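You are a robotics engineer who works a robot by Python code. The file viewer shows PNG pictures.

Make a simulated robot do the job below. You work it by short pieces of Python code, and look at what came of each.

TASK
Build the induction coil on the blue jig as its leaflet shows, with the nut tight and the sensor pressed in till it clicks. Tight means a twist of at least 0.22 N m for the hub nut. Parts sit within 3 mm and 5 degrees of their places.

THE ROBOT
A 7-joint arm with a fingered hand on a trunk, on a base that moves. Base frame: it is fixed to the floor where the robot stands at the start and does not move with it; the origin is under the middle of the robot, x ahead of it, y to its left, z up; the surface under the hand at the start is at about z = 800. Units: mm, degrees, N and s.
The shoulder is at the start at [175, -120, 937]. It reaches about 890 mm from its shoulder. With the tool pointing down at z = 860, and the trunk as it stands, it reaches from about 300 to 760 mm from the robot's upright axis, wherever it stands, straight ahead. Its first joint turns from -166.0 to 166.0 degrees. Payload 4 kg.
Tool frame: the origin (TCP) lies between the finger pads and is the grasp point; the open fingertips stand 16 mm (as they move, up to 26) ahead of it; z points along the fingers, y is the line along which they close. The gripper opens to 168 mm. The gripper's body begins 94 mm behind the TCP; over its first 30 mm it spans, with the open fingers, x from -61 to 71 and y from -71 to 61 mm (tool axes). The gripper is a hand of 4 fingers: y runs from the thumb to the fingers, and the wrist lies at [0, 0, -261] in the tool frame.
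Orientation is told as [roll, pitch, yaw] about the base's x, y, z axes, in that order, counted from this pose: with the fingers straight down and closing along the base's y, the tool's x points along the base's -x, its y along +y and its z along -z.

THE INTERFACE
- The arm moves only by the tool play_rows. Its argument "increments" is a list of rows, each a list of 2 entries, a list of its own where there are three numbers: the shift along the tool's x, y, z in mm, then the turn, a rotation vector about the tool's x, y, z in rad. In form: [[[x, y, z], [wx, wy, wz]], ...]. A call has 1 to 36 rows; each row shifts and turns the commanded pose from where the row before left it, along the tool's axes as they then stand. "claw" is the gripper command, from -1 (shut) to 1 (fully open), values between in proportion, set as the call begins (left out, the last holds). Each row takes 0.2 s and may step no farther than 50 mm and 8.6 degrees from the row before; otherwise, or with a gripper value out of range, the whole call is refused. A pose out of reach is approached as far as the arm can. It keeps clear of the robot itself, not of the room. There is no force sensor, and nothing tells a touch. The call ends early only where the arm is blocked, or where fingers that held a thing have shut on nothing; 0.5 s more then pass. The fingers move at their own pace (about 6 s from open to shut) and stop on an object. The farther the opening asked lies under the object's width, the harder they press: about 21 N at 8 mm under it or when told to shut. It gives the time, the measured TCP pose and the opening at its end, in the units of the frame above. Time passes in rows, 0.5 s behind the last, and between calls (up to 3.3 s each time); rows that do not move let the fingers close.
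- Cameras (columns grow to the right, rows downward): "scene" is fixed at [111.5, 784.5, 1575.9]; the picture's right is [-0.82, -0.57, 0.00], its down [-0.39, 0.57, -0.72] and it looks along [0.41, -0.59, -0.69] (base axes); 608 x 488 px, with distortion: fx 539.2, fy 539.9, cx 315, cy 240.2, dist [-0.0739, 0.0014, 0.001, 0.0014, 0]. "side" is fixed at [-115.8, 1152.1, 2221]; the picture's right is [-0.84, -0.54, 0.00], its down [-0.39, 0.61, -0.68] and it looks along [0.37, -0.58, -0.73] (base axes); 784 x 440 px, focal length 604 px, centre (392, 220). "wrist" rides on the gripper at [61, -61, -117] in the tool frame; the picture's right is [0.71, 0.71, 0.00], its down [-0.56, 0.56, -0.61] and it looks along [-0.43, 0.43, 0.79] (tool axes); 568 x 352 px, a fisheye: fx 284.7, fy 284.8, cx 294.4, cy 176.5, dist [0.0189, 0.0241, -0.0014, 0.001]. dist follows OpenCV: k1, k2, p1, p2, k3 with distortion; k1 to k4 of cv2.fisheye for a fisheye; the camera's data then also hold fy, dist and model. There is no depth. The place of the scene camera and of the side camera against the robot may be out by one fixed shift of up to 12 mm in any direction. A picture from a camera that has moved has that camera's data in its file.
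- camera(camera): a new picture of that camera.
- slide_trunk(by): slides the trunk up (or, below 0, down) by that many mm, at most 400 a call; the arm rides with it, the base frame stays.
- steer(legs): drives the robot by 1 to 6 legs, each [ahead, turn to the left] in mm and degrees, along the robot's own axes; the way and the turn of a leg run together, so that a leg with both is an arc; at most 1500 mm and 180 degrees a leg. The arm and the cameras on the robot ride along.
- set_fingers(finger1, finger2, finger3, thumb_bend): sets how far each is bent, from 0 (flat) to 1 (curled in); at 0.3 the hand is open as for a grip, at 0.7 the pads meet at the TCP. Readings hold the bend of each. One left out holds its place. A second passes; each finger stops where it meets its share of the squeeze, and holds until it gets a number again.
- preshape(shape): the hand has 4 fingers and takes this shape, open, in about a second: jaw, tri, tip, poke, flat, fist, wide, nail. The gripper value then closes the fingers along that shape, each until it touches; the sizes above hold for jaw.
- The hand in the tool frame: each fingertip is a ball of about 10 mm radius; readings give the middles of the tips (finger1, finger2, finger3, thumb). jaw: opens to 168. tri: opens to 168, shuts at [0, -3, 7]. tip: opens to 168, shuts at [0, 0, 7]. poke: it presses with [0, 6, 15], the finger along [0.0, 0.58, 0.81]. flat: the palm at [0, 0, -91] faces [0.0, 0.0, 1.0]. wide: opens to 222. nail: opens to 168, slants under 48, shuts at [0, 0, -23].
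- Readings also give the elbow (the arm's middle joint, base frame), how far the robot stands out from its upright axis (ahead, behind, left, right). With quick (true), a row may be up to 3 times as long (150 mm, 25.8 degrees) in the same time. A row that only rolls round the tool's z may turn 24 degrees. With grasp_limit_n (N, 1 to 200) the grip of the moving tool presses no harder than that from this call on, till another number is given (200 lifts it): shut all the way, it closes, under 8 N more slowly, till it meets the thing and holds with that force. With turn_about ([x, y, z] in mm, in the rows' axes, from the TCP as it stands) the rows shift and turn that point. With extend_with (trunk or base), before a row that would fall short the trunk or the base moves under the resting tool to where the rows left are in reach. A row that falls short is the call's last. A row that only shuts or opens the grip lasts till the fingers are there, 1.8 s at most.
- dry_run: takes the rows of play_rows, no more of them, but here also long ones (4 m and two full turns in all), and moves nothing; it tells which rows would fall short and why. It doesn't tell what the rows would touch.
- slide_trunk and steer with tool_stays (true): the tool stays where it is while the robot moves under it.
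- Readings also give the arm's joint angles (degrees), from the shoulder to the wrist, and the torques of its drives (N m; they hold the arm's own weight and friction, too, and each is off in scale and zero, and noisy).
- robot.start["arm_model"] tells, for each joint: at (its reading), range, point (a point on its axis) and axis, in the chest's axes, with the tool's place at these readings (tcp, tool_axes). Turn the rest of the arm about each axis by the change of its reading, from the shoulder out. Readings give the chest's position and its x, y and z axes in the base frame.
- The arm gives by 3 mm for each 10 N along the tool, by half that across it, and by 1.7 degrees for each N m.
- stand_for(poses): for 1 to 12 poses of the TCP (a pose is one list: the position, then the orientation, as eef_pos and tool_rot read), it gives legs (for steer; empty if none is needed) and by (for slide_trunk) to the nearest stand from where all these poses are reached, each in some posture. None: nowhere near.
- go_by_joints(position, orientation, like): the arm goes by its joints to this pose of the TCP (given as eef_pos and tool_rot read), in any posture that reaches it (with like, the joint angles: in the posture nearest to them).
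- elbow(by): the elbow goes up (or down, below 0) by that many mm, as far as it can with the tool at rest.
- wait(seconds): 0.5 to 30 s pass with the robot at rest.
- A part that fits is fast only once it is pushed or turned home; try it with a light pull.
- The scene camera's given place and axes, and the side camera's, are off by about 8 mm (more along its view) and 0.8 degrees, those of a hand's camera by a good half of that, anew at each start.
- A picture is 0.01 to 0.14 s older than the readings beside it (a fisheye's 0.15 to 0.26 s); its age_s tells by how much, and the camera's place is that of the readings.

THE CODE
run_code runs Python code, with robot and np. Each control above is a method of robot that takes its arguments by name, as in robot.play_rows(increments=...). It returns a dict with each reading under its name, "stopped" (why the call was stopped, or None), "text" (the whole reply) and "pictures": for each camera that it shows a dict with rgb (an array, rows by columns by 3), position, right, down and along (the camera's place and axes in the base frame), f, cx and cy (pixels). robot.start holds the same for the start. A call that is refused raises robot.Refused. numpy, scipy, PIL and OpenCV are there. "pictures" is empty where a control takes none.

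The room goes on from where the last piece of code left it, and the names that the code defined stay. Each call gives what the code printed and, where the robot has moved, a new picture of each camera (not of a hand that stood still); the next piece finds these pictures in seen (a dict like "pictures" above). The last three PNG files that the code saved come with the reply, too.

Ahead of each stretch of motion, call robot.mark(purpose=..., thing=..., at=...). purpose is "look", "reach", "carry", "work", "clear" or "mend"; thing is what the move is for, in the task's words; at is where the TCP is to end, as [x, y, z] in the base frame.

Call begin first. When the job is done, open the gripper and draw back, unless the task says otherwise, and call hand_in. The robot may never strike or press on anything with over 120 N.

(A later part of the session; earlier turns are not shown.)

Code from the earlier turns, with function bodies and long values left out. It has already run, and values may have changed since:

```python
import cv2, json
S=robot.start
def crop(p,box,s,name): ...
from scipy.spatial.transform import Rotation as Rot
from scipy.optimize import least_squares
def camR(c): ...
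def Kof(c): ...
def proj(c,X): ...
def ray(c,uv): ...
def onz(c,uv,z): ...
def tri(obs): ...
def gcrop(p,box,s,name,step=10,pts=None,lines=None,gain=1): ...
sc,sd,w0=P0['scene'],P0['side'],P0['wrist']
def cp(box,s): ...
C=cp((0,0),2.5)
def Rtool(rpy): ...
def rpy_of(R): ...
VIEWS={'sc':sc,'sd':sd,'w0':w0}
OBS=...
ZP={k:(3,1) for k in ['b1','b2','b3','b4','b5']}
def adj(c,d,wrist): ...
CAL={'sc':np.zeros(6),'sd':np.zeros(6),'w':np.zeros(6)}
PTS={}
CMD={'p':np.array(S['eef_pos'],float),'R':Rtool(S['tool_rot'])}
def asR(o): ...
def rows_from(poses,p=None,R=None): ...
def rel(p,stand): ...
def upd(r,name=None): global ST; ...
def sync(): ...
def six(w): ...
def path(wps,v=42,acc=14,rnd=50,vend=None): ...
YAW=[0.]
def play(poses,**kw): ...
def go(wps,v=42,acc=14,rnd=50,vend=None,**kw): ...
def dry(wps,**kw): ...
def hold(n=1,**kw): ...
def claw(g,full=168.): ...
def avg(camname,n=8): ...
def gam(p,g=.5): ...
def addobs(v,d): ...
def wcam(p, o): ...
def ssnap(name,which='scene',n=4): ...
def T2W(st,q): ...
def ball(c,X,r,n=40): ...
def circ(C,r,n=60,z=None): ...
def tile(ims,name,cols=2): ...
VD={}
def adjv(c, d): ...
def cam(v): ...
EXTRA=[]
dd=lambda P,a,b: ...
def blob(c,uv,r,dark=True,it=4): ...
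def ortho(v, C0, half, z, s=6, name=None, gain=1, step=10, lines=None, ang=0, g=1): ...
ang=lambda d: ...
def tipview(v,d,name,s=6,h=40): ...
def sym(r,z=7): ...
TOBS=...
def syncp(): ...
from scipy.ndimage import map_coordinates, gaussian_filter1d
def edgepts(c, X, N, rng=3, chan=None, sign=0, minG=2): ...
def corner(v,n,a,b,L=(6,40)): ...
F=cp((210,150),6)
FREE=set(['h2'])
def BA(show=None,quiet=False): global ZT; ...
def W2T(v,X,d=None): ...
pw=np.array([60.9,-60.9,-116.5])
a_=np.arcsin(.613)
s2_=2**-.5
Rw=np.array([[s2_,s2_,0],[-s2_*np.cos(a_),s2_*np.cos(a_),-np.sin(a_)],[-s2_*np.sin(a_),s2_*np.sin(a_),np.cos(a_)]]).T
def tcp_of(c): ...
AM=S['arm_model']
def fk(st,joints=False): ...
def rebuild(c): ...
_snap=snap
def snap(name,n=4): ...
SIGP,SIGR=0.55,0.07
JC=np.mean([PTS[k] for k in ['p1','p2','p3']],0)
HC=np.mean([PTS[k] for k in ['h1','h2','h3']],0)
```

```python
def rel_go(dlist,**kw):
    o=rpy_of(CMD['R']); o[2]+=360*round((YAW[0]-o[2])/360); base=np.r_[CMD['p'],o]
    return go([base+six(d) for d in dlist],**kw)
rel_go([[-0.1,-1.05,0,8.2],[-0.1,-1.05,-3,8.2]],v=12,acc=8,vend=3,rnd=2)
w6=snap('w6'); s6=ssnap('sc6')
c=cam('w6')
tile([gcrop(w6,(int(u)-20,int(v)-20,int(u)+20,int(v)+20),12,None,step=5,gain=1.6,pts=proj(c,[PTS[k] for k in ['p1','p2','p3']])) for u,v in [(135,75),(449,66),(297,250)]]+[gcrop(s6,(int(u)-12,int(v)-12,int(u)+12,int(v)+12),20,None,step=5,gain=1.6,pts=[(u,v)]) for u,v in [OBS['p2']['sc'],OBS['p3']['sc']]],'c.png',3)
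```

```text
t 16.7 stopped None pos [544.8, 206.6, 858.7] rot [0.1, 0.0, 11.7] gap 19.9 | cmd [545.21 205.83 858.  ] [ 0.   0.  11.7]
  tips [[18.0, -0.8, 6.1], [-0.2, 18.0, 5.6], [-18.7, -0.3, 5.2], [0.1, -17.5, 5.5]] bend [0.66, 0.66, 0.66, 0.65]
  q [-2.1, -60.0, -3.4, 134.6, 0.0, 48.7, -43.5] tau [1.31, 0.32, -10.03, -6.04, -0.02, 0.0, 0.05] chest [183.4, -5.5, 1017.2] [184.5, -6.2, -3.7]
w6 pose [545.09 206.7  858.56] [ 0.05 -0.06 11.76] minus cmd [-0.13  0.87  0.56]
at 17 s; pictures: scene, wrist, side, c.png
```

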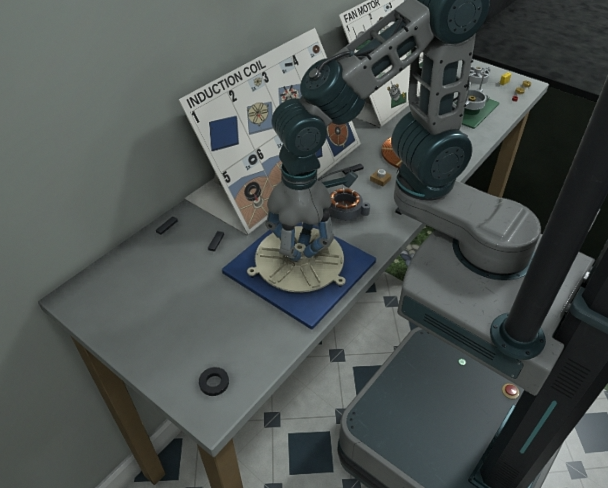

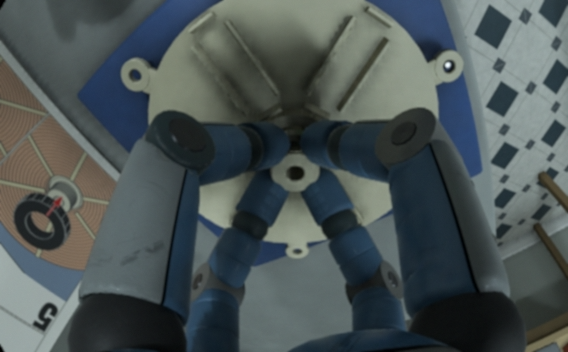

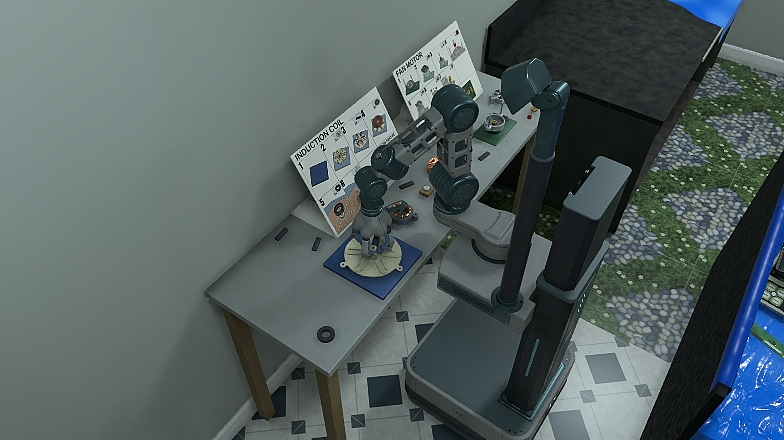

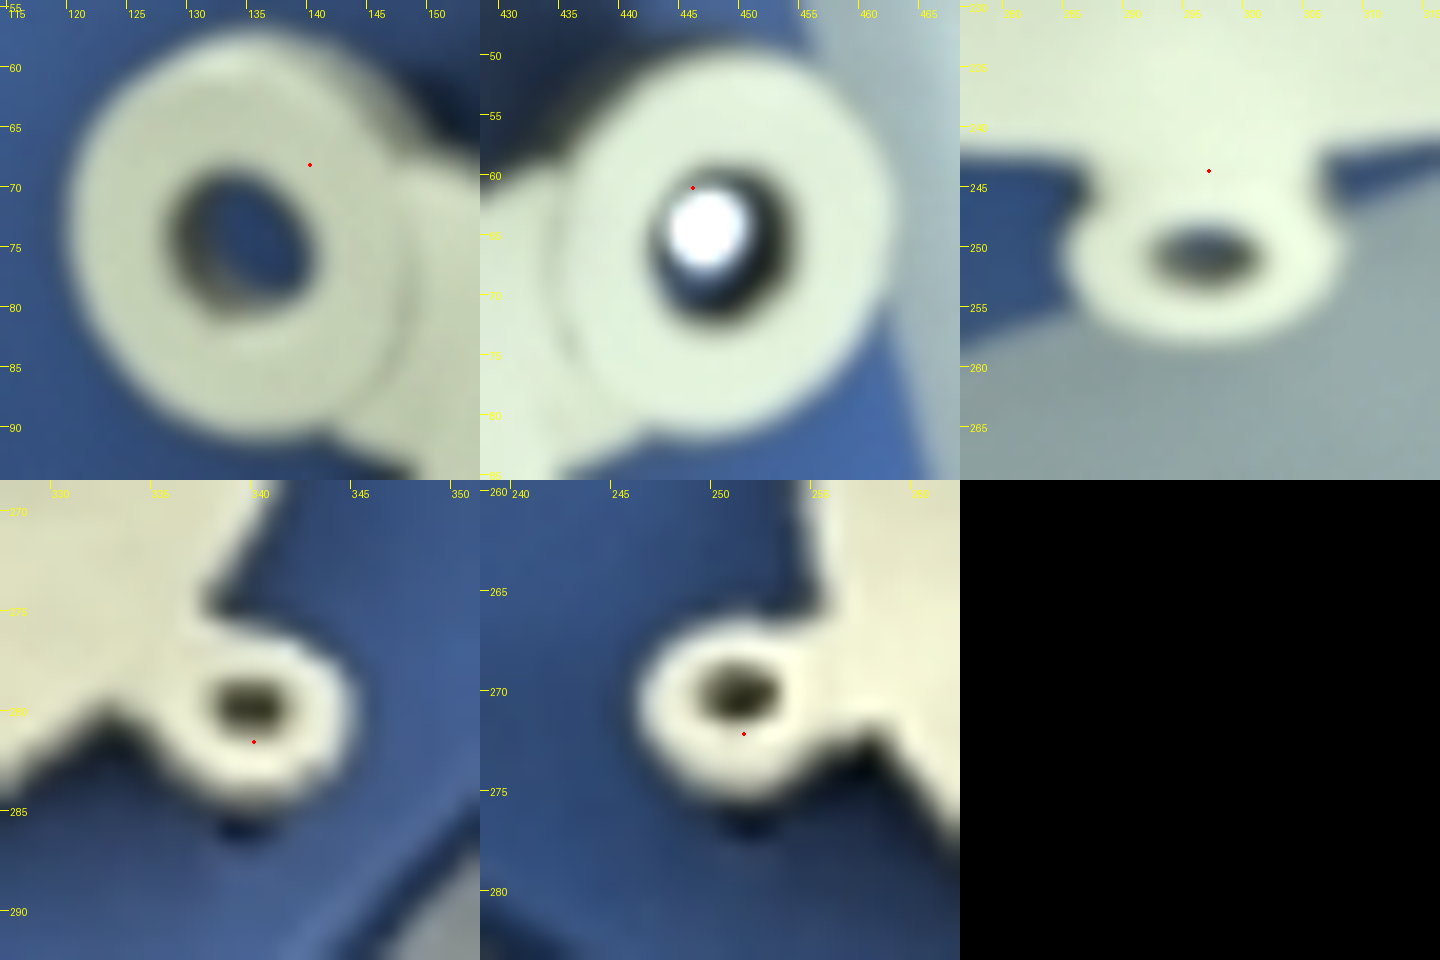

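```python
rel_go([[0,0,-15.5,0]],v=4,acc=2,vend=2)
w7=snap('w7'); s7=ssnap('sc7')
c=cam('w7')
tile([gcrop(w7,(int(u)-20,int(v)-20,int(u)+20,int(v)+20),12,None,step=5,gain=1.6,pts=proj(c,[PTS[k] for k in ['p1','p2','p3']])) for u,v in [(135,75),(449,66),(297,250)]]+[gcrop(s7,(int(u)-12,int(v)-12,int(u)+12,int(v)+12),20,None,step=5,gain=1.6,pts=[(u,v)]) for u,v in [OBS['p2']['sc'],OBS['p3']['sc']]],'c.png',3)
```

```text
t 18.4 stopped None pos [545.7, 205.2, 845.7] rot [0.1, 0.0, 11.7] gap 19.9 | cmd [545.21 205.83 842.5 ] [ 0.   0.  11.7]
  tips [[18.0, -0.8, 6.1], [-0.2, 18.0, 5.6], [-18.7, -0.3, 5.2], [0.1, -17.5, 5.5]] bend [0.66, 0.66, 0.66, 0.65]
  q [-2.2, -59.9, -1.5, 135.7, 0.0, 45.7, -43.6] tau [1.71, 0.86, -7.75, -4.29, 0.27, -0.02, -0.04] chest [183.0, -5.6, 1017.3] [184.5, -6.2, -3.7]
w7 pose [545.45 205.96 845.94] [ 0.05 -0.06 11.81] minus cmd [0.24 0.13 3.44]
at 18 s; pictures: scene, wrist, side, c.png
```

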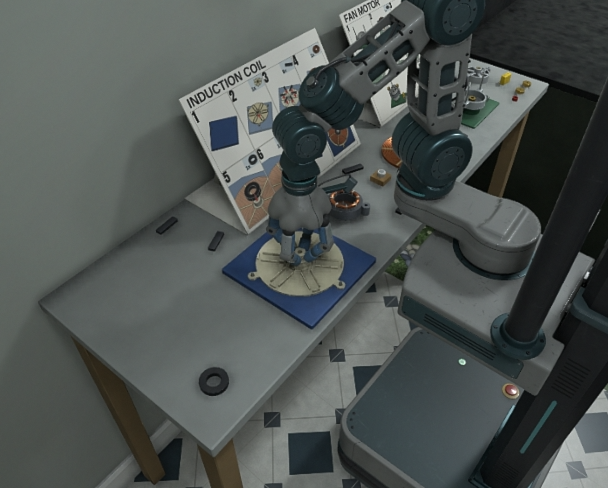

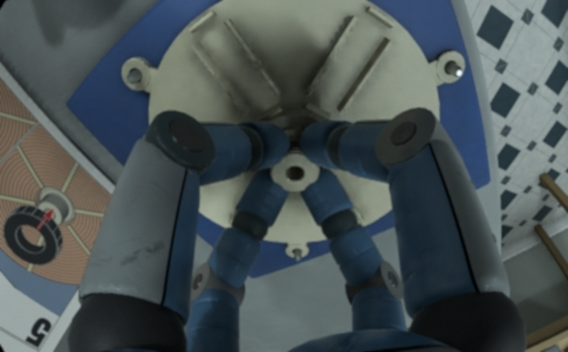

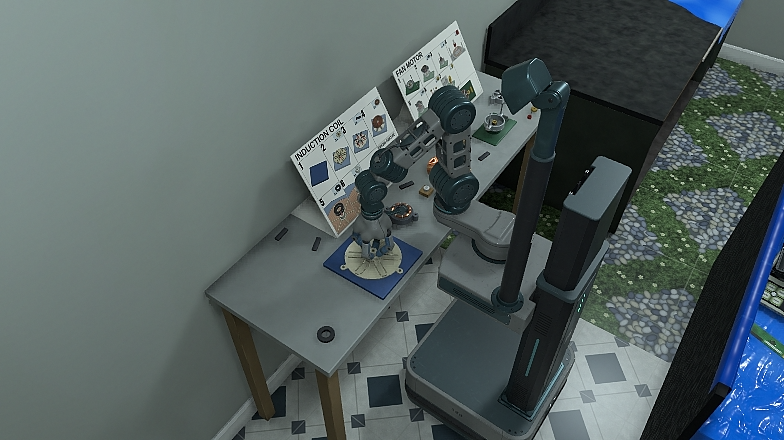

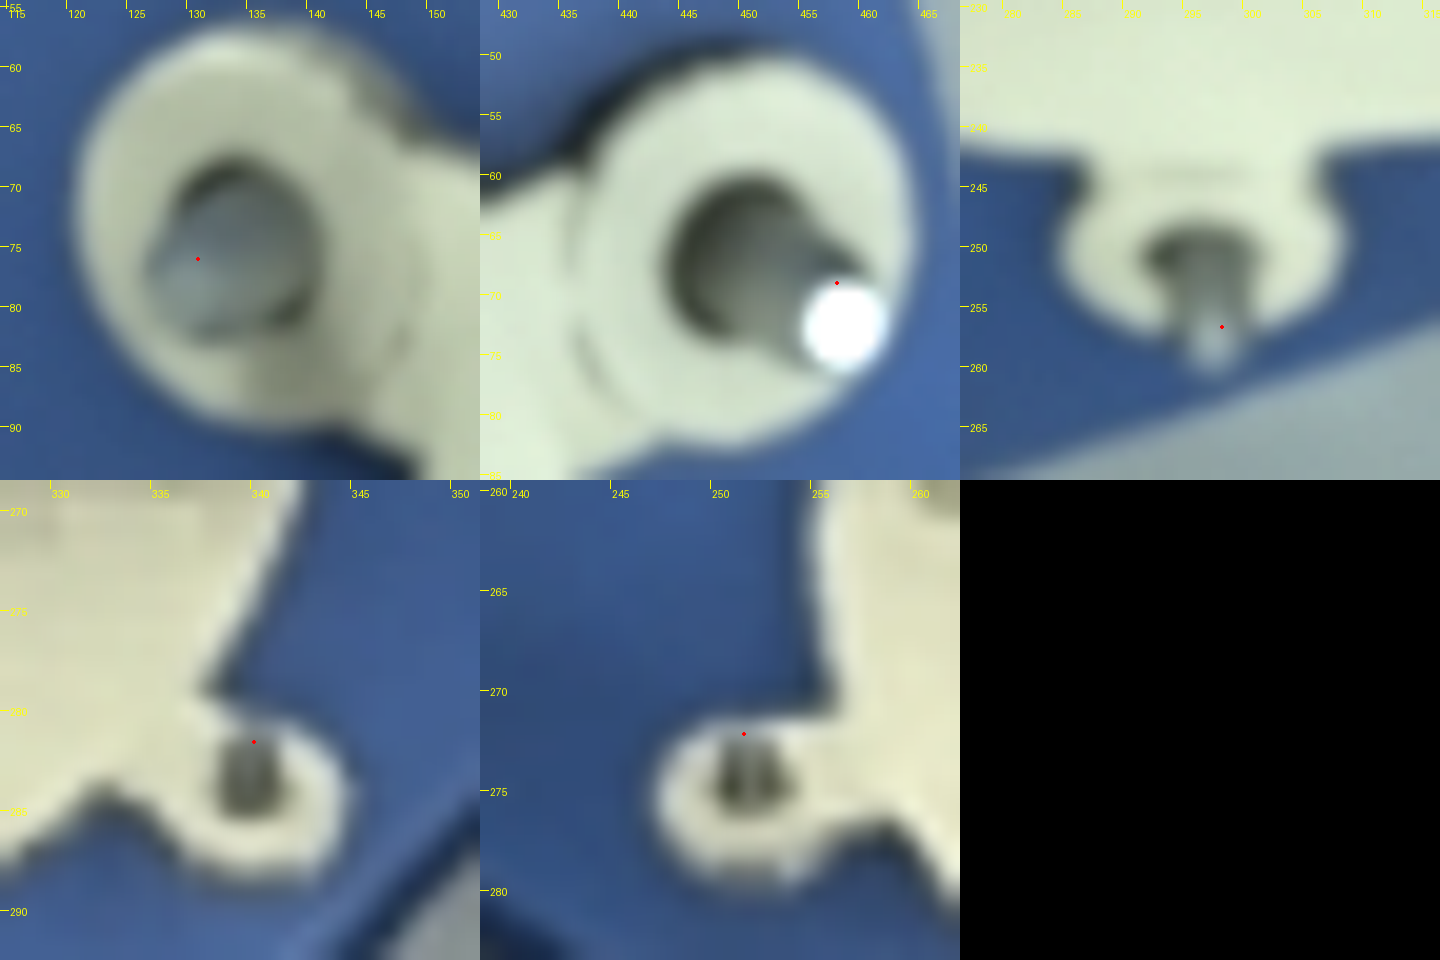

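```python
robot.mark(purpose='clear',thing='coil carrier',at=[545,206,910])
rel_go([[0,0,2,0]],claw=claw(50))
rel_go([[0,0,66,0]],v=30,acc=10)
w8=snap('w8')
robot.mark(purpose='reach',thing='ferrite bar',at=[727,250,860])
r=upd(robot.preshape(shape='nail')); print(r['text'])
w9=snap('w9'); s9=ssnap('sc9'); d9=ssnap('sd9','side')
gcrop(w9,(0,0,568,352),2.5,'c.png',step=20,pts=proj(cam('w9'),[PTS[k] for k in ['p1','p2','p3','J1','J4','J3']]))
gcrop(s9,(200,100,400,335),5,'b.png')
```

```text
t 19.1 stopped None pos [546.2, 204.7, 845.2] rot [0.1, 0.0, 11.7] gap 27.9 | cmd [545.21 205.83 844.5 ] [ 0.   0.  11.7]
  tips [[22.8, 0.3, 5.3], [-0.1, 21.9, 5.8], [-21.9, 0.2, 5.7], [0.2, -22.1, 6.0]] bend [0.64, 0.64, 0.64, 0.63]
  q [-2.1, -59.9, -1.5, 135.8, 0.0, 45.7, -43.7] tau [1.27, 0.33, -8.98, -5.13, 0.02, -0.1, 0.07] chest [183.3, -5.5, 1017.1] [184.5, -6.2, -3.7]
t 20.6 stopped None pos [545.9, 205.7, 910.5] rot [0.1, -0.1, 11.7] gap 49.6 | cmd [545.21 205.83 910.5 ] [ 0.   0.  11.7]
  tips [[35.4, 0.3, 5.9], [-0.6, 34.8, 7.0], [-34.0, 0.2, 7.0], [0.0, -34.8, 7.5]] bend [0.58, 0.58, 0.58, 0.58]
  q [-2.2, -59.8, -9.5, 129.2, 0.1, 60.3, -43.8] tau [1.04, -0.06, -7.72, -6.81, -0.02, 0.06, 0.01] chest [183.3, -5.6, 1017.2] [184.5, -6.2, -3.7]
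w8 pose [545.47 206.17 910.62] [ 0.07 -0.1  11.79] minus cmd [0.26 0.34 0.12]
t 21.5 stopped None pos [546.0, 205.9, 910.1] rot [0.1, 0.0, 11.7] gap 166.7 | cmd [545.21 205.83 910.5 ] [ 0.   0.  11.7]
  tips [[115.2, 0.0, -5.9], [0.4, 91.9, 6.8], [-116.0, -0.1, -6.3], [-0.2, -91.6, 6.9]] bend [0.13, 0.31, 0.12, 0.3]
  q [-2.2, -59.7, -9.4, 129.1, 0.1, 60.3, -43.8] tau [1.23, 0.19, -8.63, -6.32, -0.04, -0.05, 0.01] chest [183.4, -5.5, 1017.2] [184.5, -6.2, -3.7]
time_s: 21.5
eef_pos: [546.0, 205.9, 910.1]
tool_rot: [0.1, 0.0, 11.7]
finger_gap: 166.7
shape: nail
bend: [0.13, 0.31, 0.12, 0.3]
fingertips: [[115.2, 0.0, -5.9], [0.4, 91.9, 6.8], [-116.0, -0.1, -6.3], [-0.2, -91.6, 6.9]]
joint angles: [-2.2, -59.7, -9.4, 129.1, 0.1, 60.3, -43.8]
joint torques: [1.23, 0.19, -8.63, -6.32, -0.04, -0.05, 0.01]
elbow: [405.7, -19.9, 1282.2]
trunk travel left (down, up): [-501.0, 89.0]
robot x, y, heading: [184.5, -6.2, -3.7]
stands out: [475.0, 255.0, 337.0, 267.0]
chest position: [183.4, -5.5, 1017.2]
chest axes: [[0.9978, -0.0668, 0.0], [0.0668, 0.9978, -0.0001], [0.0, 0.0001, 1.0]]
w9 pose [545.63 206.37 910.18] [ 0.06 -0.05 11.76] minus cmd [ 0.42  0.54 -0.32]
at 22 s; pictures: scene, wrist, side, c.png, b.png
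```

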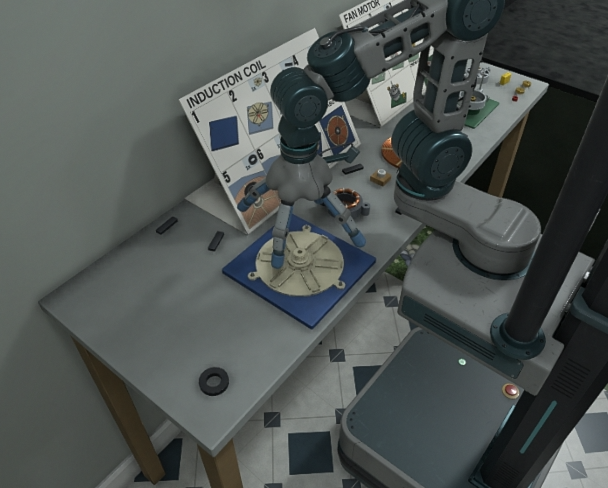

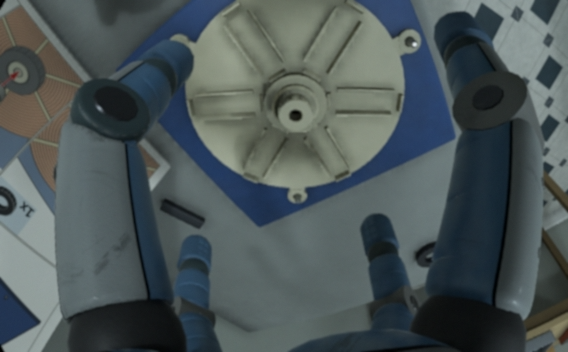

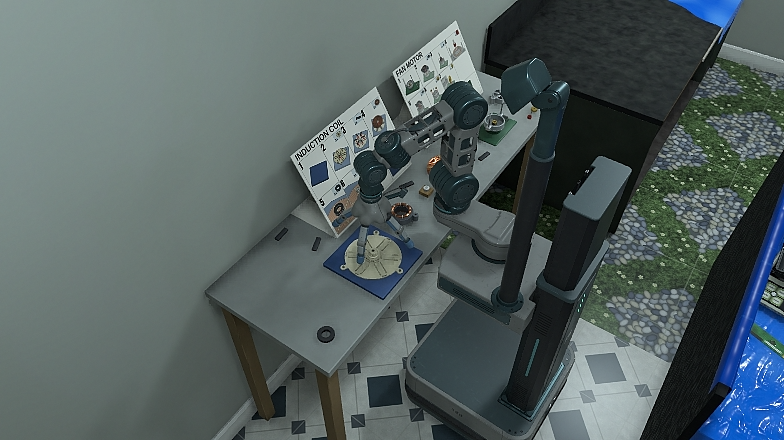

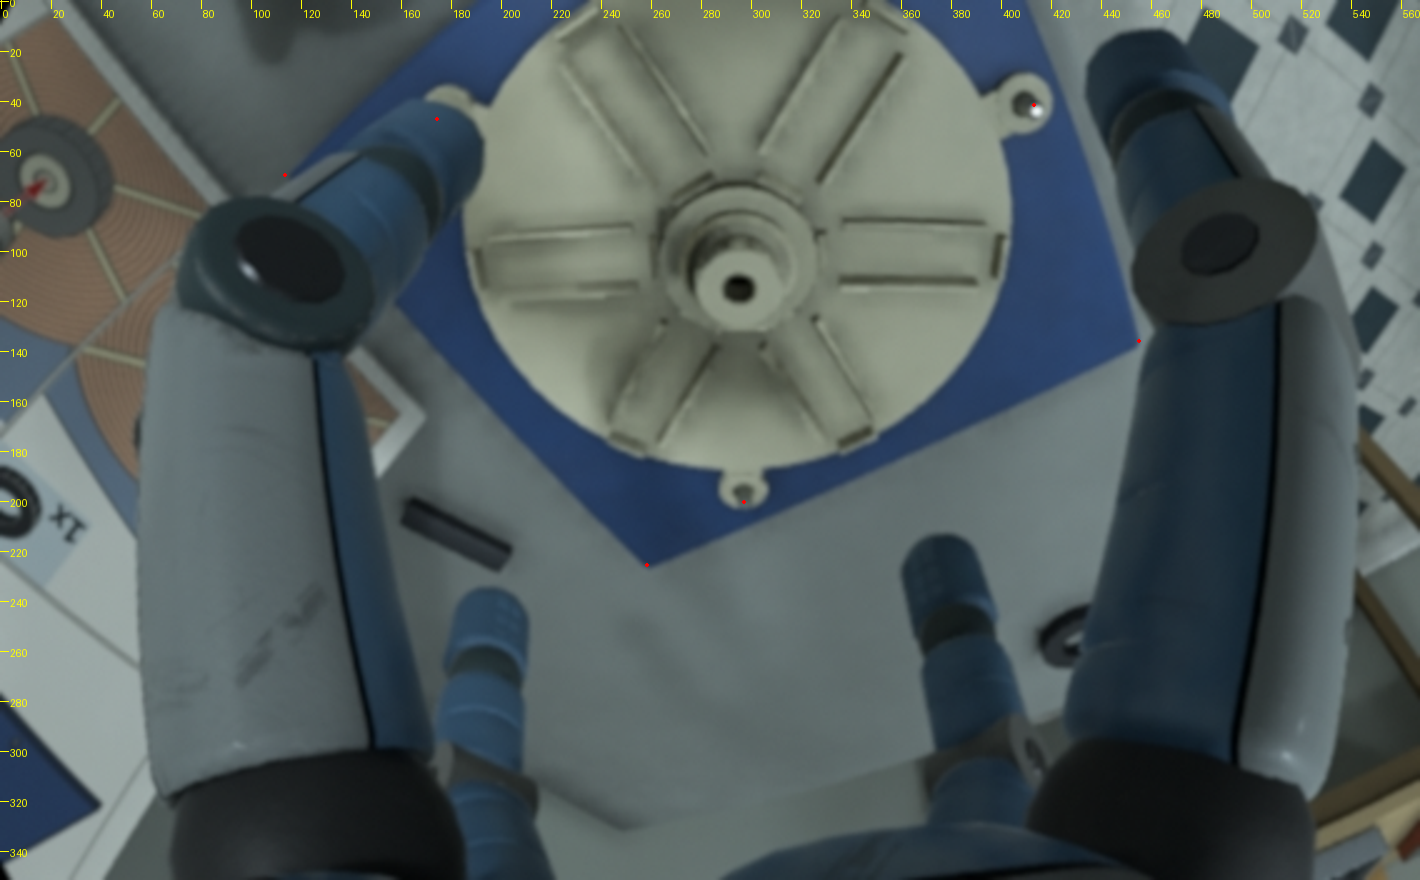

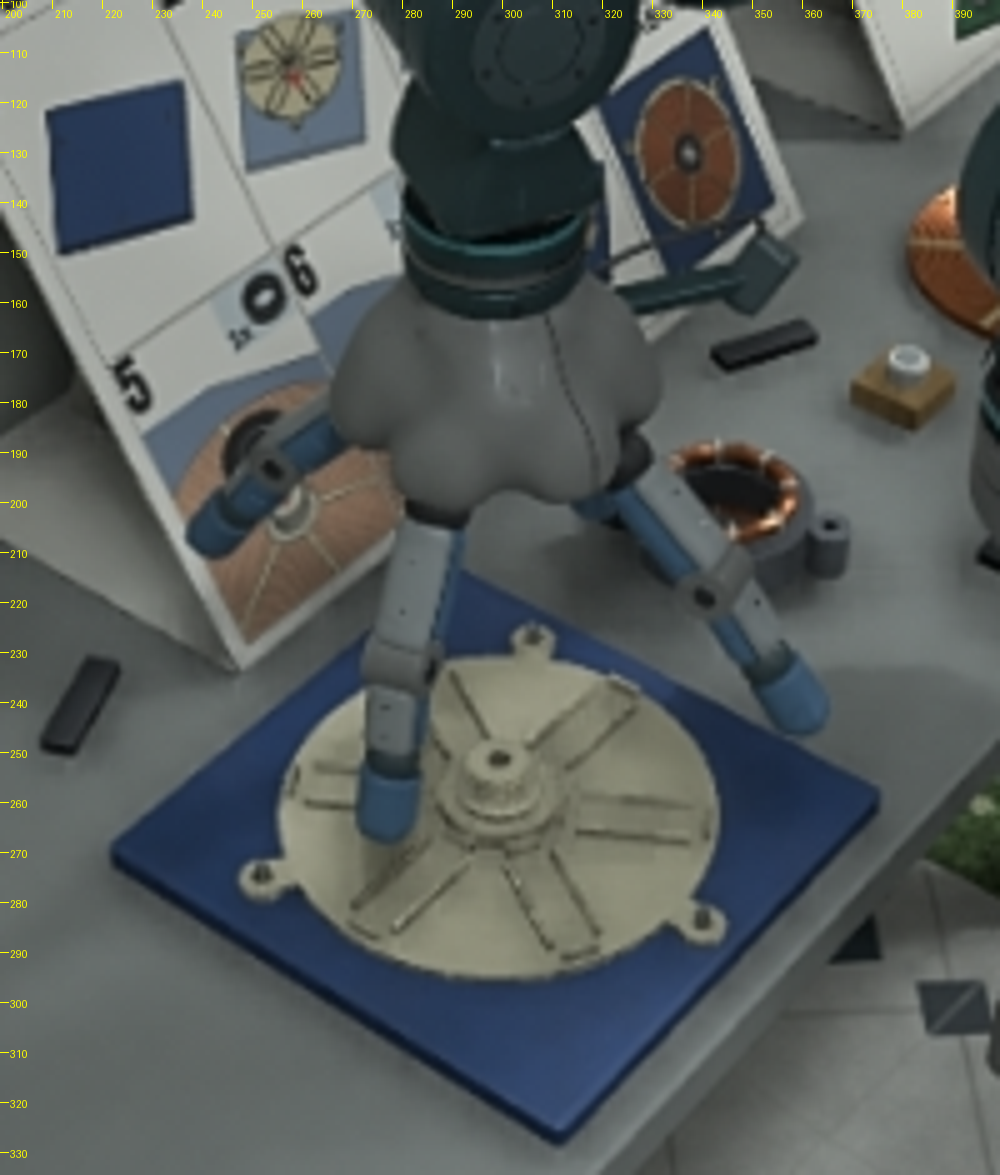

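```python
r=robot.camera(camera='wrist'); c=r['pictures']['wrist']; print(c['age_s'],tcp_of(c))
from scipy.spatial import ConvexHull
def boxpts(x,y,th,L,W,H,z0,rp=(0,0)):
    q=np.array([[a*L/2,b*W/2,c*H/2] for a in (-1,1) for b in (-1,1) for c in (-1,1)])
    return q@Rot.from_euler('xyz',[rp[0],rp[1],th],degrees=True).as_matrix().T+[x,y,z0+H/2]
def scan(g,U,n,rng,sign):
    t=np.arange(-rng-1,rng+1.01,.1); out=[];G=[]
    for u,m in zip(U,n):
        p=np.mean([map_coordinates(g,[u[1]+t*m[1]+k*m[0],u[0]+t*m[0]-k*m[1]],order=1,mode='nearest') for k in (-.5,0,.5)],0)
        d=gaussian_filter1d(p,6,order=1)*10; d=np.abs(d) if sign==0 else d*sign
        i=10+np.argmax(d[10:-10]); ok=10<i<len(t)-11 and 2<u[0]<g.shape[1]-3 and 2<u[1]<g.shape[0]-3
        out.append(u+m*t[i]); G.append(d[i] if ok else 0)
    return np.array(out),np.array(G)
def bluemask(c):
    im=c['rgb'].astype(float); m=(im[...,2]>1.45*im[...,0]+6)
    return cv2.dilate(m.astype(np.uint8),np.ones((5,5),np.uint8))>0
def sil_obs(c,B,rng,noblue=False):
    U=proj(c,B); h=ConvexHull(U).vertices; g=c['rgb'].astype(float).mean(2); O=[]; cen=U.mean(0)
    bm=bluemask(c) if noblue else None
    for i,j in zip(h,np.roll(h,-1)):
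        l=np.linalg.norm(U[j]-U[i])
        if l<4: continue
        m=min(.4,2.2/l); ts=np.linspace(m,1-m,max(2,int(l/1.5)))
        X=B[i]+np.outer(ts,B[j]-B[i]); u=proj(c,X); T=proj(c,X+(B[j]-B[i])*.01)-u; n=np.c_[T[:,1],-T[:,0]]; n/=np.linalg.norm(n,axis=1)[:,None]
        n*=np.sign(((u-cen)*n).sum(1))[:,None]
        F_,G=scan(g,u,n,rng,1)
        for t,f,nn,gg in zip(ts,F_,n,G):
            if gg>1 and not (noblue and bm[int(round(f[1])),int(round(f[0]))]): O.append((i,j,t,*f,*nn))
    return np.array(O)
def sil_res(c,B,O):
    X=B[O[:,0].astype(int)]*(1-O[:,2:3])+B[O[:,1].astype(int)]*O[:,2:3]
    return ((proj(c,X)-O[:,3:5])*O[:,5:7]).sum(1)
DIM=[53.,16.,5.]
def fitbar(views,x0,z0=None,free=False,rngs=(5,3,2,2),noblue=False,show=None,sig=None):
    z0=ZT if z0 is None else z0
    cs=[cam(v) for v in views]; x=np.r_[x0[:3],DIM,z0,0,0]; pri=x.copy()
    sg=np.array(sig if sig is not None else [100,100,100]+([3,3,2] if free else [.15,.15,.05])+[.02,.02,.02])
    for rng in rngs:
        bp=lambda x:boxpts(*x[:7],rp=x[7:9])
        Os=[sil_obs(c,bp(x),rng,noblue) for c in cs]
        s=least_squares(lambda x:np.concatenate([sil_res(c,bp(x),O)/.4 for c,O in zip(cs,Os) if len(O)]+[(x-pri)/sg*.25]*16),x,loss='cauchy'); x=s.x
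    if show is not None:
        for c,O in zip(cs,Os):
            U=proj(c,bp(x)); h=ConvexHull(U).vertices; m=U.mean(0).astype(int); r=int(np.abs(U-m).max())+8
            show.append(gcrop(gam(c,.7),(m[0]-r,m[1]-r,m[0]+r,m[1]+r),360/(2*r),None,step=0,lines=[U[np.r_[h,h[0]]]],pts=O[:,3:5] if len(O) else None))
    print(views,x,'n',[len(O) for O in Os],'med',np.median(np.abs(s.fun[:-144]))*.4)
    return x
ims=[]
BARS={}
BARS[4]=fitbar(['w0','sc'],[*PTS['b4'][:2],92],free=True,show=ims)
BARS[3]=fitbar(['w0','w1','sc'],[*PTS['b3'][:2],66],free=True,show=ims)
BARS[2]=fitbar(['w2','sc9'],[*PTS['b2'][:2],108],free=True,show=ims)
BARS[1]=fitbar(['w2','sc9'],[*PTS['b1'][:2],92],free=True,show=ims)
BARS[5]=fitbar(['sc','sd'],[*PTS['b5'][:2],85],free=True,show=ims)
BARS[6]=fitbar(['w1'],[815,-290,7],free=True,show=ims)
tile(ims,'a.png',4)
gcrop(c,(0,0,568,352),2,'c.png',step=20)
```

```text
0.251 (array([545.27, 206.85, 910.26]), array([ 0.12, -0.12, 11.79]))
['w0', 'sc'] [464.25 -72.38  90.2   52.06  15.07   5.57 799.98  -0.     0.  ] n [55, 30] med 0.10970419681830415
['w0', 'w1', 'sc'] [ 627.4  -122.09   63.06   51.94   15.13    5.81  799.98   -0.      0.  ] n [47, 56, 32] med 0.09921106946212926
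['w2', 'sc9'] [726.33 248.95 109.83  53.38  16.78   4.15 799.98  -0.     0.  ] n [62, 36] med 0.09620187431067664
['w2', 'sc9'] [843.71 274.86  92.24  53.17  17.84   3.92 799.98  -0.     0.  ] n [48, 38] med 0.10266365903745772
['sc', 'sd'] [ 471.22 -394.88   78.44   53.35   15.59    5.74  799.98   -0.      0.  ] n [24, 18] med 0.016221678064783928
['w1'] [ 810.21 -289.8     1.43   53.34   15.75    5.11  799.98   -0.     -0.  ] n [52] med 0.10724909405803569
at 22 s; pictures: a.png, c.png
```

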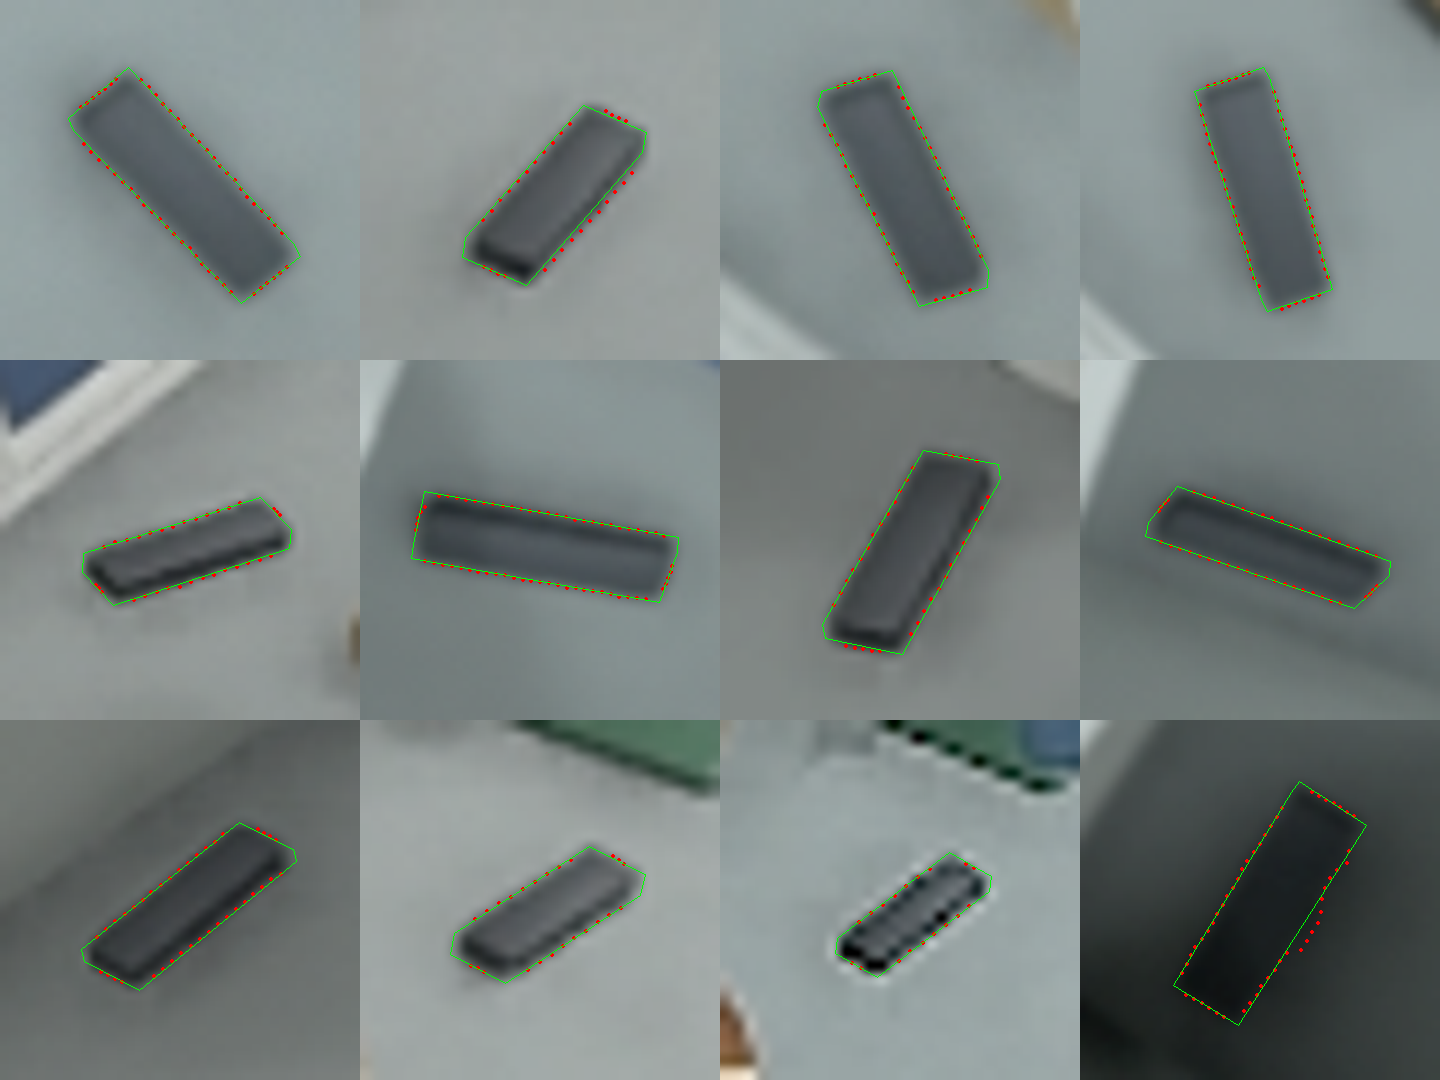

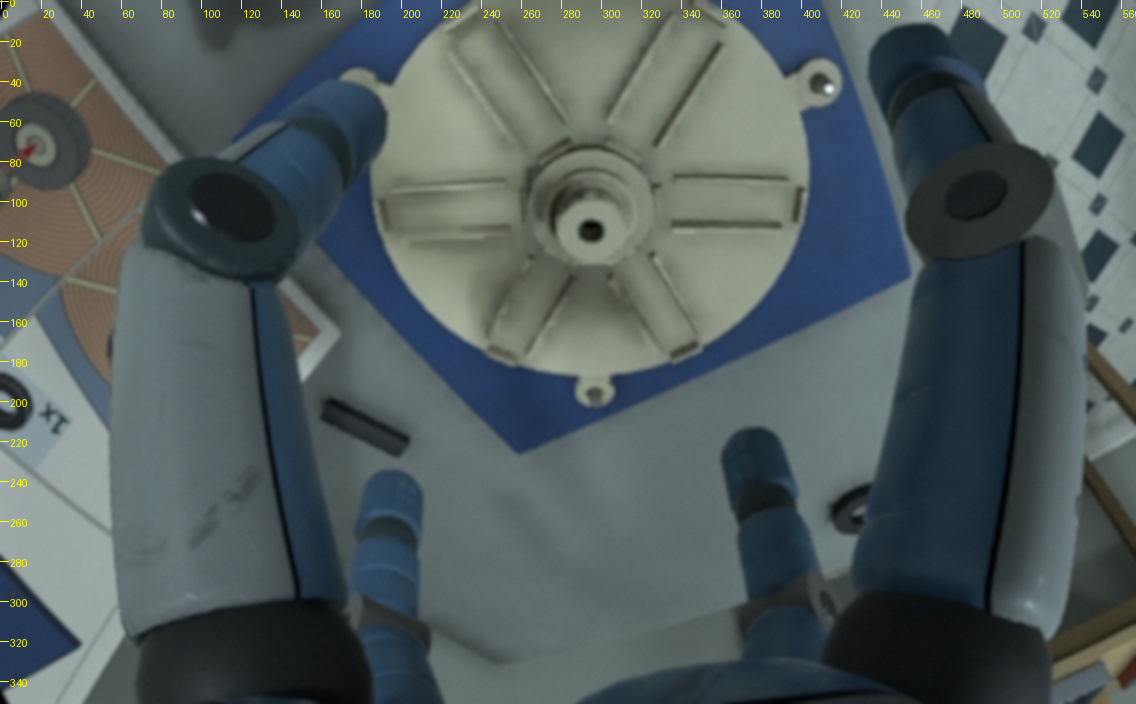

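```python
DIM=[52.3,15.3,5.]
def go(wps,v=42,acc=14,rnd=50,vend=None,settle=1,**kw):
    P=path(wps,v,acc,rnd,vend); return play(P+[P[-1]]*settle,**kw)
print('wall',onz(cam('sc'),[(100,488),(110,478),(140,452),(175,420)],80),onz(cam('sc'),[(115,488),(180,430)],0))
print('table far edge',onz(cam('sc'),[(39,301),(100,256),(184,198)],800))
robot.mark(purpose='reach',thing='ferrite bar',at=[665,330,905])
go([[590,300,910,-20],[665,330,905,-70.2]],v=25,acc=10,rnd=80,claw=claw(26),settle=3)
w10=snap('w10'); s10=ssnap('sc10'); d10=ssnap('sd10','side')
gcrop(w10,(0,0,568,352),2.5,'c.png',step=20)
gcrop(s10,(80,120,280,320),6,'b.png',gain=1.3)
gcrop(sc,(20,380,240,488),5,'a.png',gain=1.5)
```

```text
wall [[901.57 659.05  80.  ]
 [900.67 623.64  80.  ]
 [888.89 521.17  80.  ]
 [877.96 390.09  80.  ]] [[908.27 625.9    0.  ]
 [882.15 383.86   0.  ]]
table far edge [[890.45 561.96 800.  ]
 [889.16 417.11 800.  ]
 [879.11 187.6  800.  ]]
t 26.5 stopped None pos [665.7, 329.9, 904.8] rot [0.0, 0.1, -70.1] gap 26.7 | cmd [665. 330. 905.] [  0.    0.  -70.2]
  tips [[124.2, -0.2, -12.4], [-0.2, 23.6, -23.2], [-124.6, 0.1, -11.7], [-0.2, -23.6, -24.6]] bend [0.05, 0.71, 0.05, 0.47]
  q [-20.5, -31.2, 19.0, 95.9, -0.2, 65.1, 28.2] tau [1.43, 0.13, -18.08, -6.36, -0.02, -0.09, -0.07] chest [183.4, -5.5, 1017.2] [184.5, -6.2, -3.7]
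w10 pose [665.21 330.37 905.14] [ -0.     0.07 -70.13] minus cmd [0.21 0.37 0.14]
at 27 s; pictures: scene, wrist, side, c.png, b.png, a.png
```

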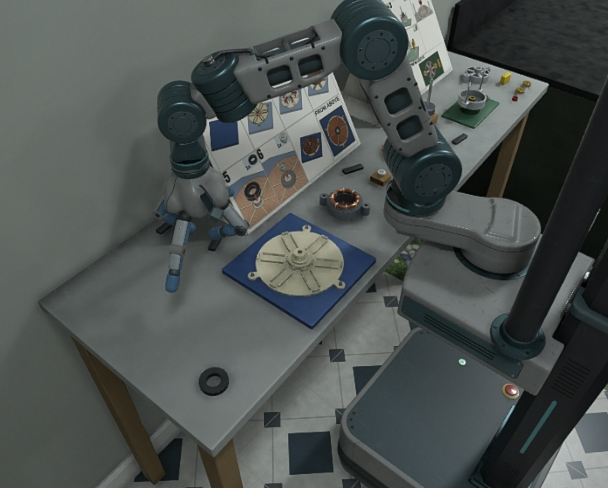

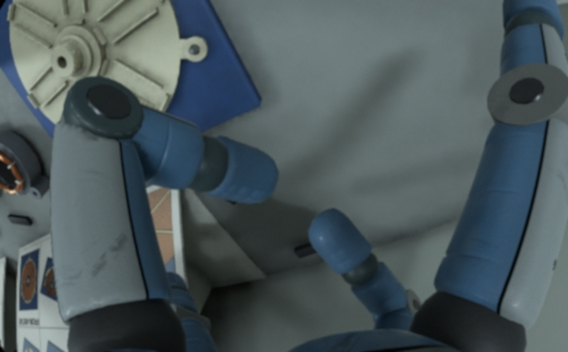

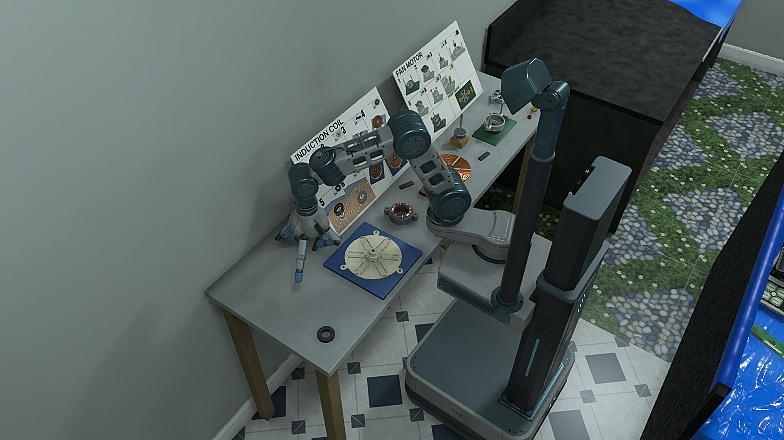

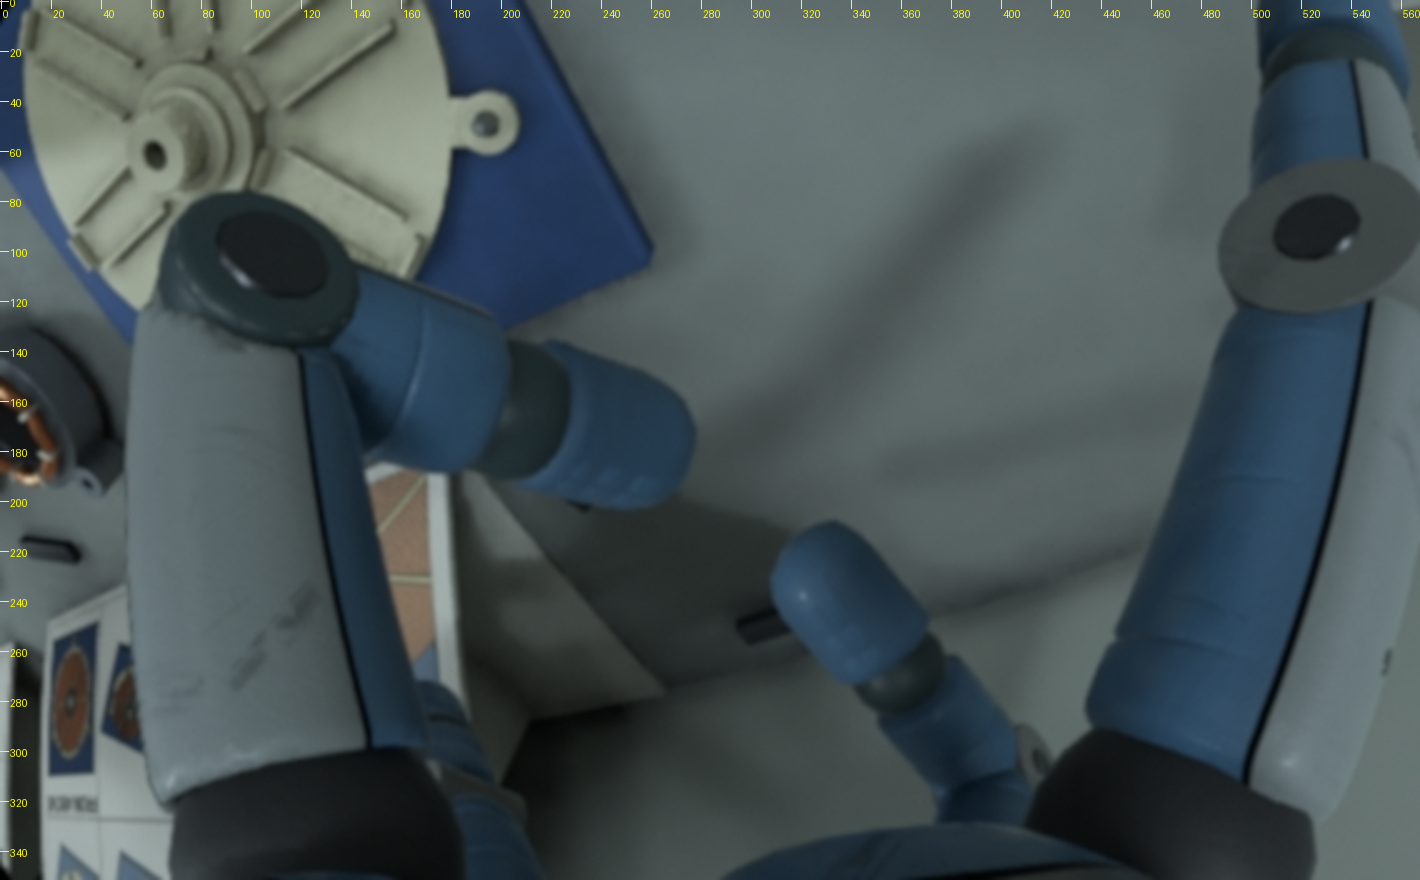

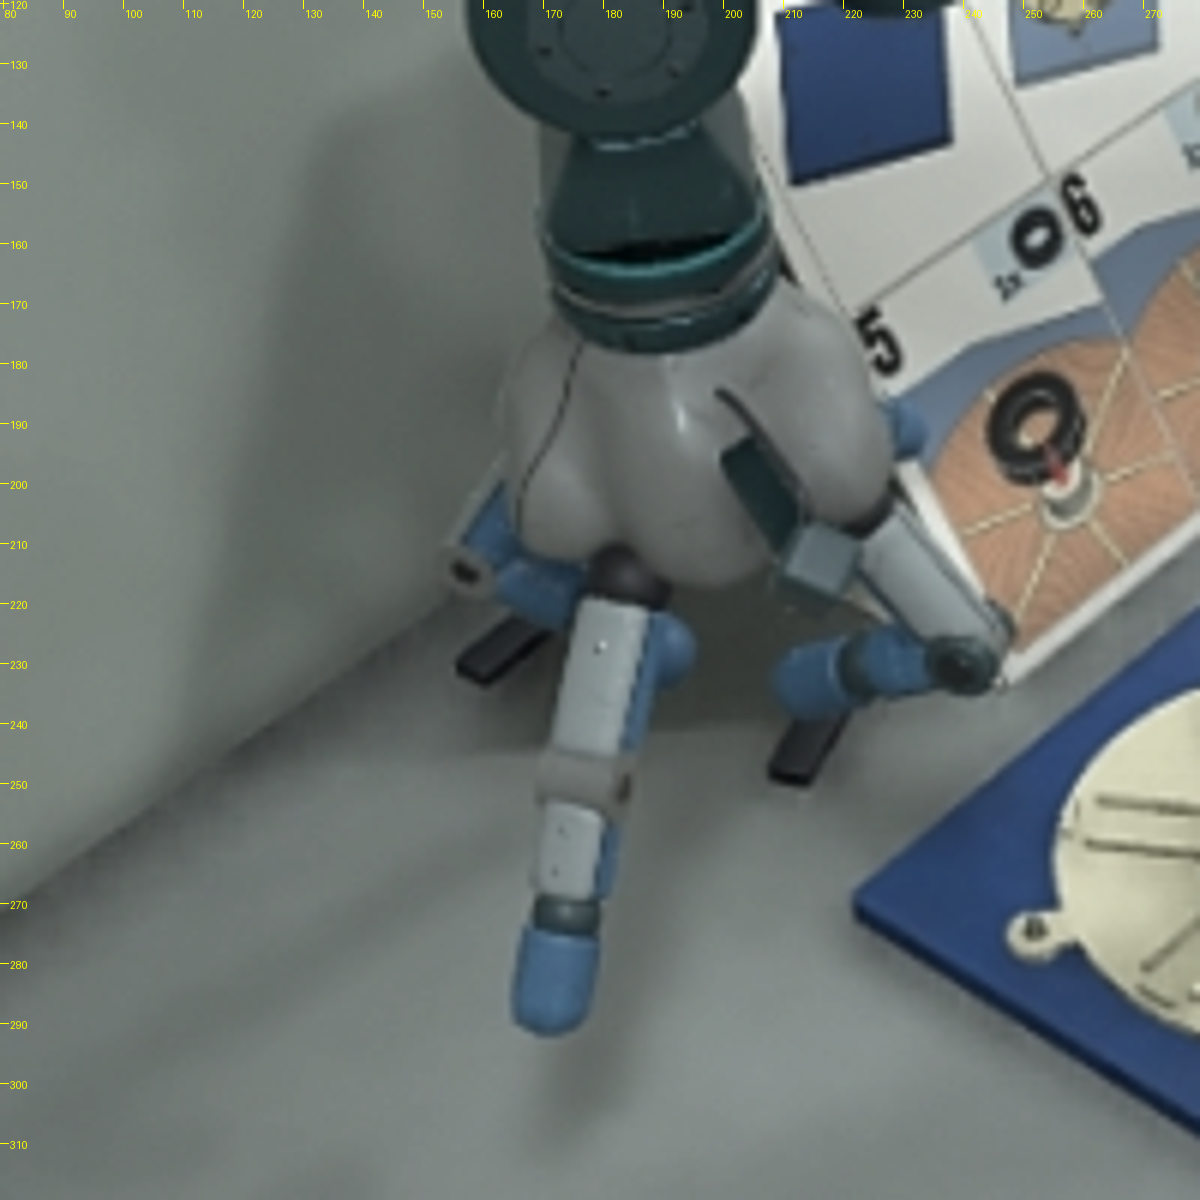

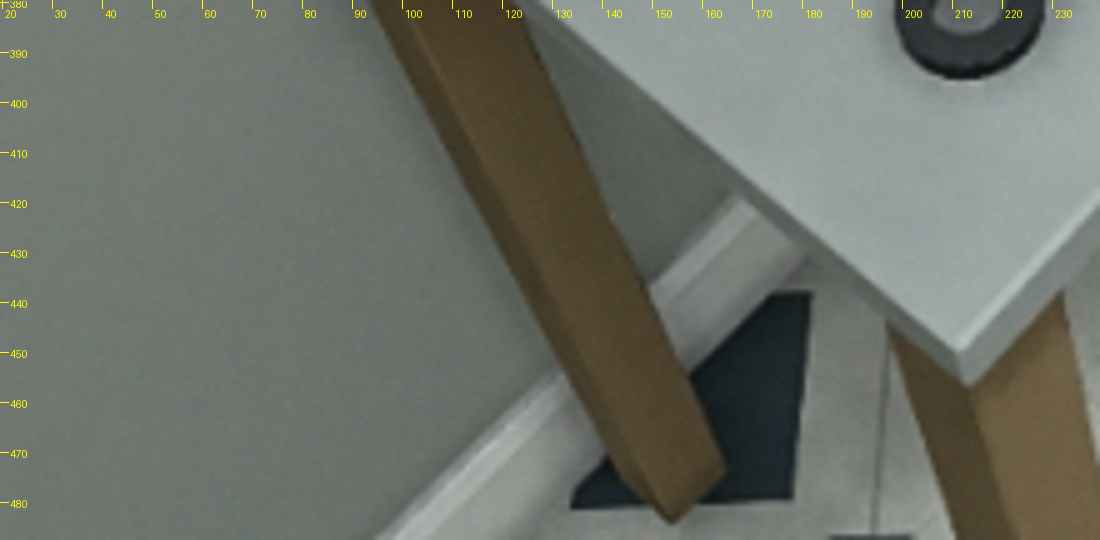

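```python
def onfinger(v,uv,f,lat=0):
    c=cam(v); st=VIEWS[v]['st']; R=Rtool(st['tool_rot']); o=R.T@(c['position']-np.array(st['eef_pos'])-VD.get(v,np.zeros(6))[:3]); d=R.T@ray(c,uv)[0]
    a=np.radians(90*f); e=np.array([np.cos(a),np.sin(a),0]); n=np.array([-e[1],e[0],0]); l=lat*np.sign(o@n)
    X=o+d*(l-o@n)/(d@n); return np.array([X@e,X[2]])
G2=cp((260,160),10);G10=cp((80,120),6)
print('open knuckle',onfinger('sc2',G2(297,413),1,12),onfinger('sc2',G2(855,415),0,12),onfinger('w1',C(1204,248),0,12),onfinger('w1',C(270,252),3,13))
print('open dip',onfinger('w1',C(487,662),2),onfinger('w1',C(986,658),1))
print('58 knuckle',onfinger('w3',C(1119,277),0,12),onfinger('w3',C(355,281),3,13),onfinger('w3',C(1017,738),1,12),'dip',onfinger('w3',C(571,607),2),onfinger('w3',C(902,603),1))
print('20 knuckle',onfinger('w4',C(1012,332),0,12),onfinger('w4',C(464,332),3,13),onfinger('w4',C(984,698),1,12),onfinger('sc5',F(672,567),0,12),onfinger('sc5',F(467,601),1,12),'dip',onfinger('w4',C(621,564),2),onfinger('w4',C(853,562),1))
print('nail knuckle',onfinger('sc10',G10(955,664),3,13),onfinger('sc10',G10(466,571),1,12),onfinger('w10',C(1316,226),0,12))
print('base',onfinger('sc10',G10(622,585),0),onfinger('sc2',G2(790,85),0),onfinger('sc5',F(680,410),0),'side knuckle',onfinger('sc10',G10(580,778),0),'dip',onfinger('sc10',G10(566,912),0))
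print('body',[onfinger('sc10',G10(*p),3).tolist() for p in [(893,470),(880,380),(820,300),(780,270),(500,420),(520,360),(545,290)]])
H_=cp((20,380),5)
print('baseboard floor',onz(cam('sc'),[H_(770,293),H_(690,370),H_(575,487)],0))
for z in (80,100,120): print(z,onz(cam('sc'),[H_(735,197),H_(652,282),H_(545,372),H_(378,538)],z))
```

```text
open knuckle [ 77.87 -51.76] [ 77.82 -51.98] [ 75.58 -52.35] [ 75.31 -52.48]
open dip [90.55 -9.01] [ 87.34 -10.74]
58 knuckle [ 67.35 -47.53] [ 67.06 -48.17] [ 62.08 -47.76] dip [ 51.04 -12.62] [ 49.89 -12.94]
20 knuckle [ 54.62 -43.63] [ 54.57 -43.76] [ 51.2  -42.81] [ 53.84 -41.66] [ 59.06 -45.36] dip [ 33.61 -11.04] [ 33.1  -11.43]
nail knuckle [ 76.44 -52.94] [ 75.74 -50.52] [ 84.15 -59.68]
base [ 51.16 -96.98] [ 49.22 -98.66] [ 48.09 -92.41] side knuckle [ 90.35 -62.  ] dip [110.99 -31.05]
body [[58.58750474157887, -108.81009085064125], [58.091256442711824, -139.63138910488317], [43.772944089742225, -163.0485693316046], [33.47028407414865, -170.66591846521317], [-60.8700669954502, -100.41864835552622], [-50.127443795122986, -123.87919864861965], [-37.63486379336348, -150.18940545334283]]
baseboard floor [[879.61 414.88   0.  ]
 [883.82 478.76   0.  ]
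 [886.77 569.43   0.  ]]
80 [[901.17 402.59  80.  ]
 [901.85 469.87  80.  ]
 [911.44 544.82  80.  ]
 [914.47 665.61  80.  ]]
100 [[890.68 407.72 100.  ]
 [891.35 474.1  100.  ]
 [900.81 548.06 100.  ]
 [903.81 667.23 100.  ]]
120 [[880.19 412.86 120.  ]
 [880.86 478.33 120.  ]
 [890.19 551.29 120.  ]
 [893.14 668.84 120.  ]]
at 27 s; pictures: none, as the robot has not moved
```

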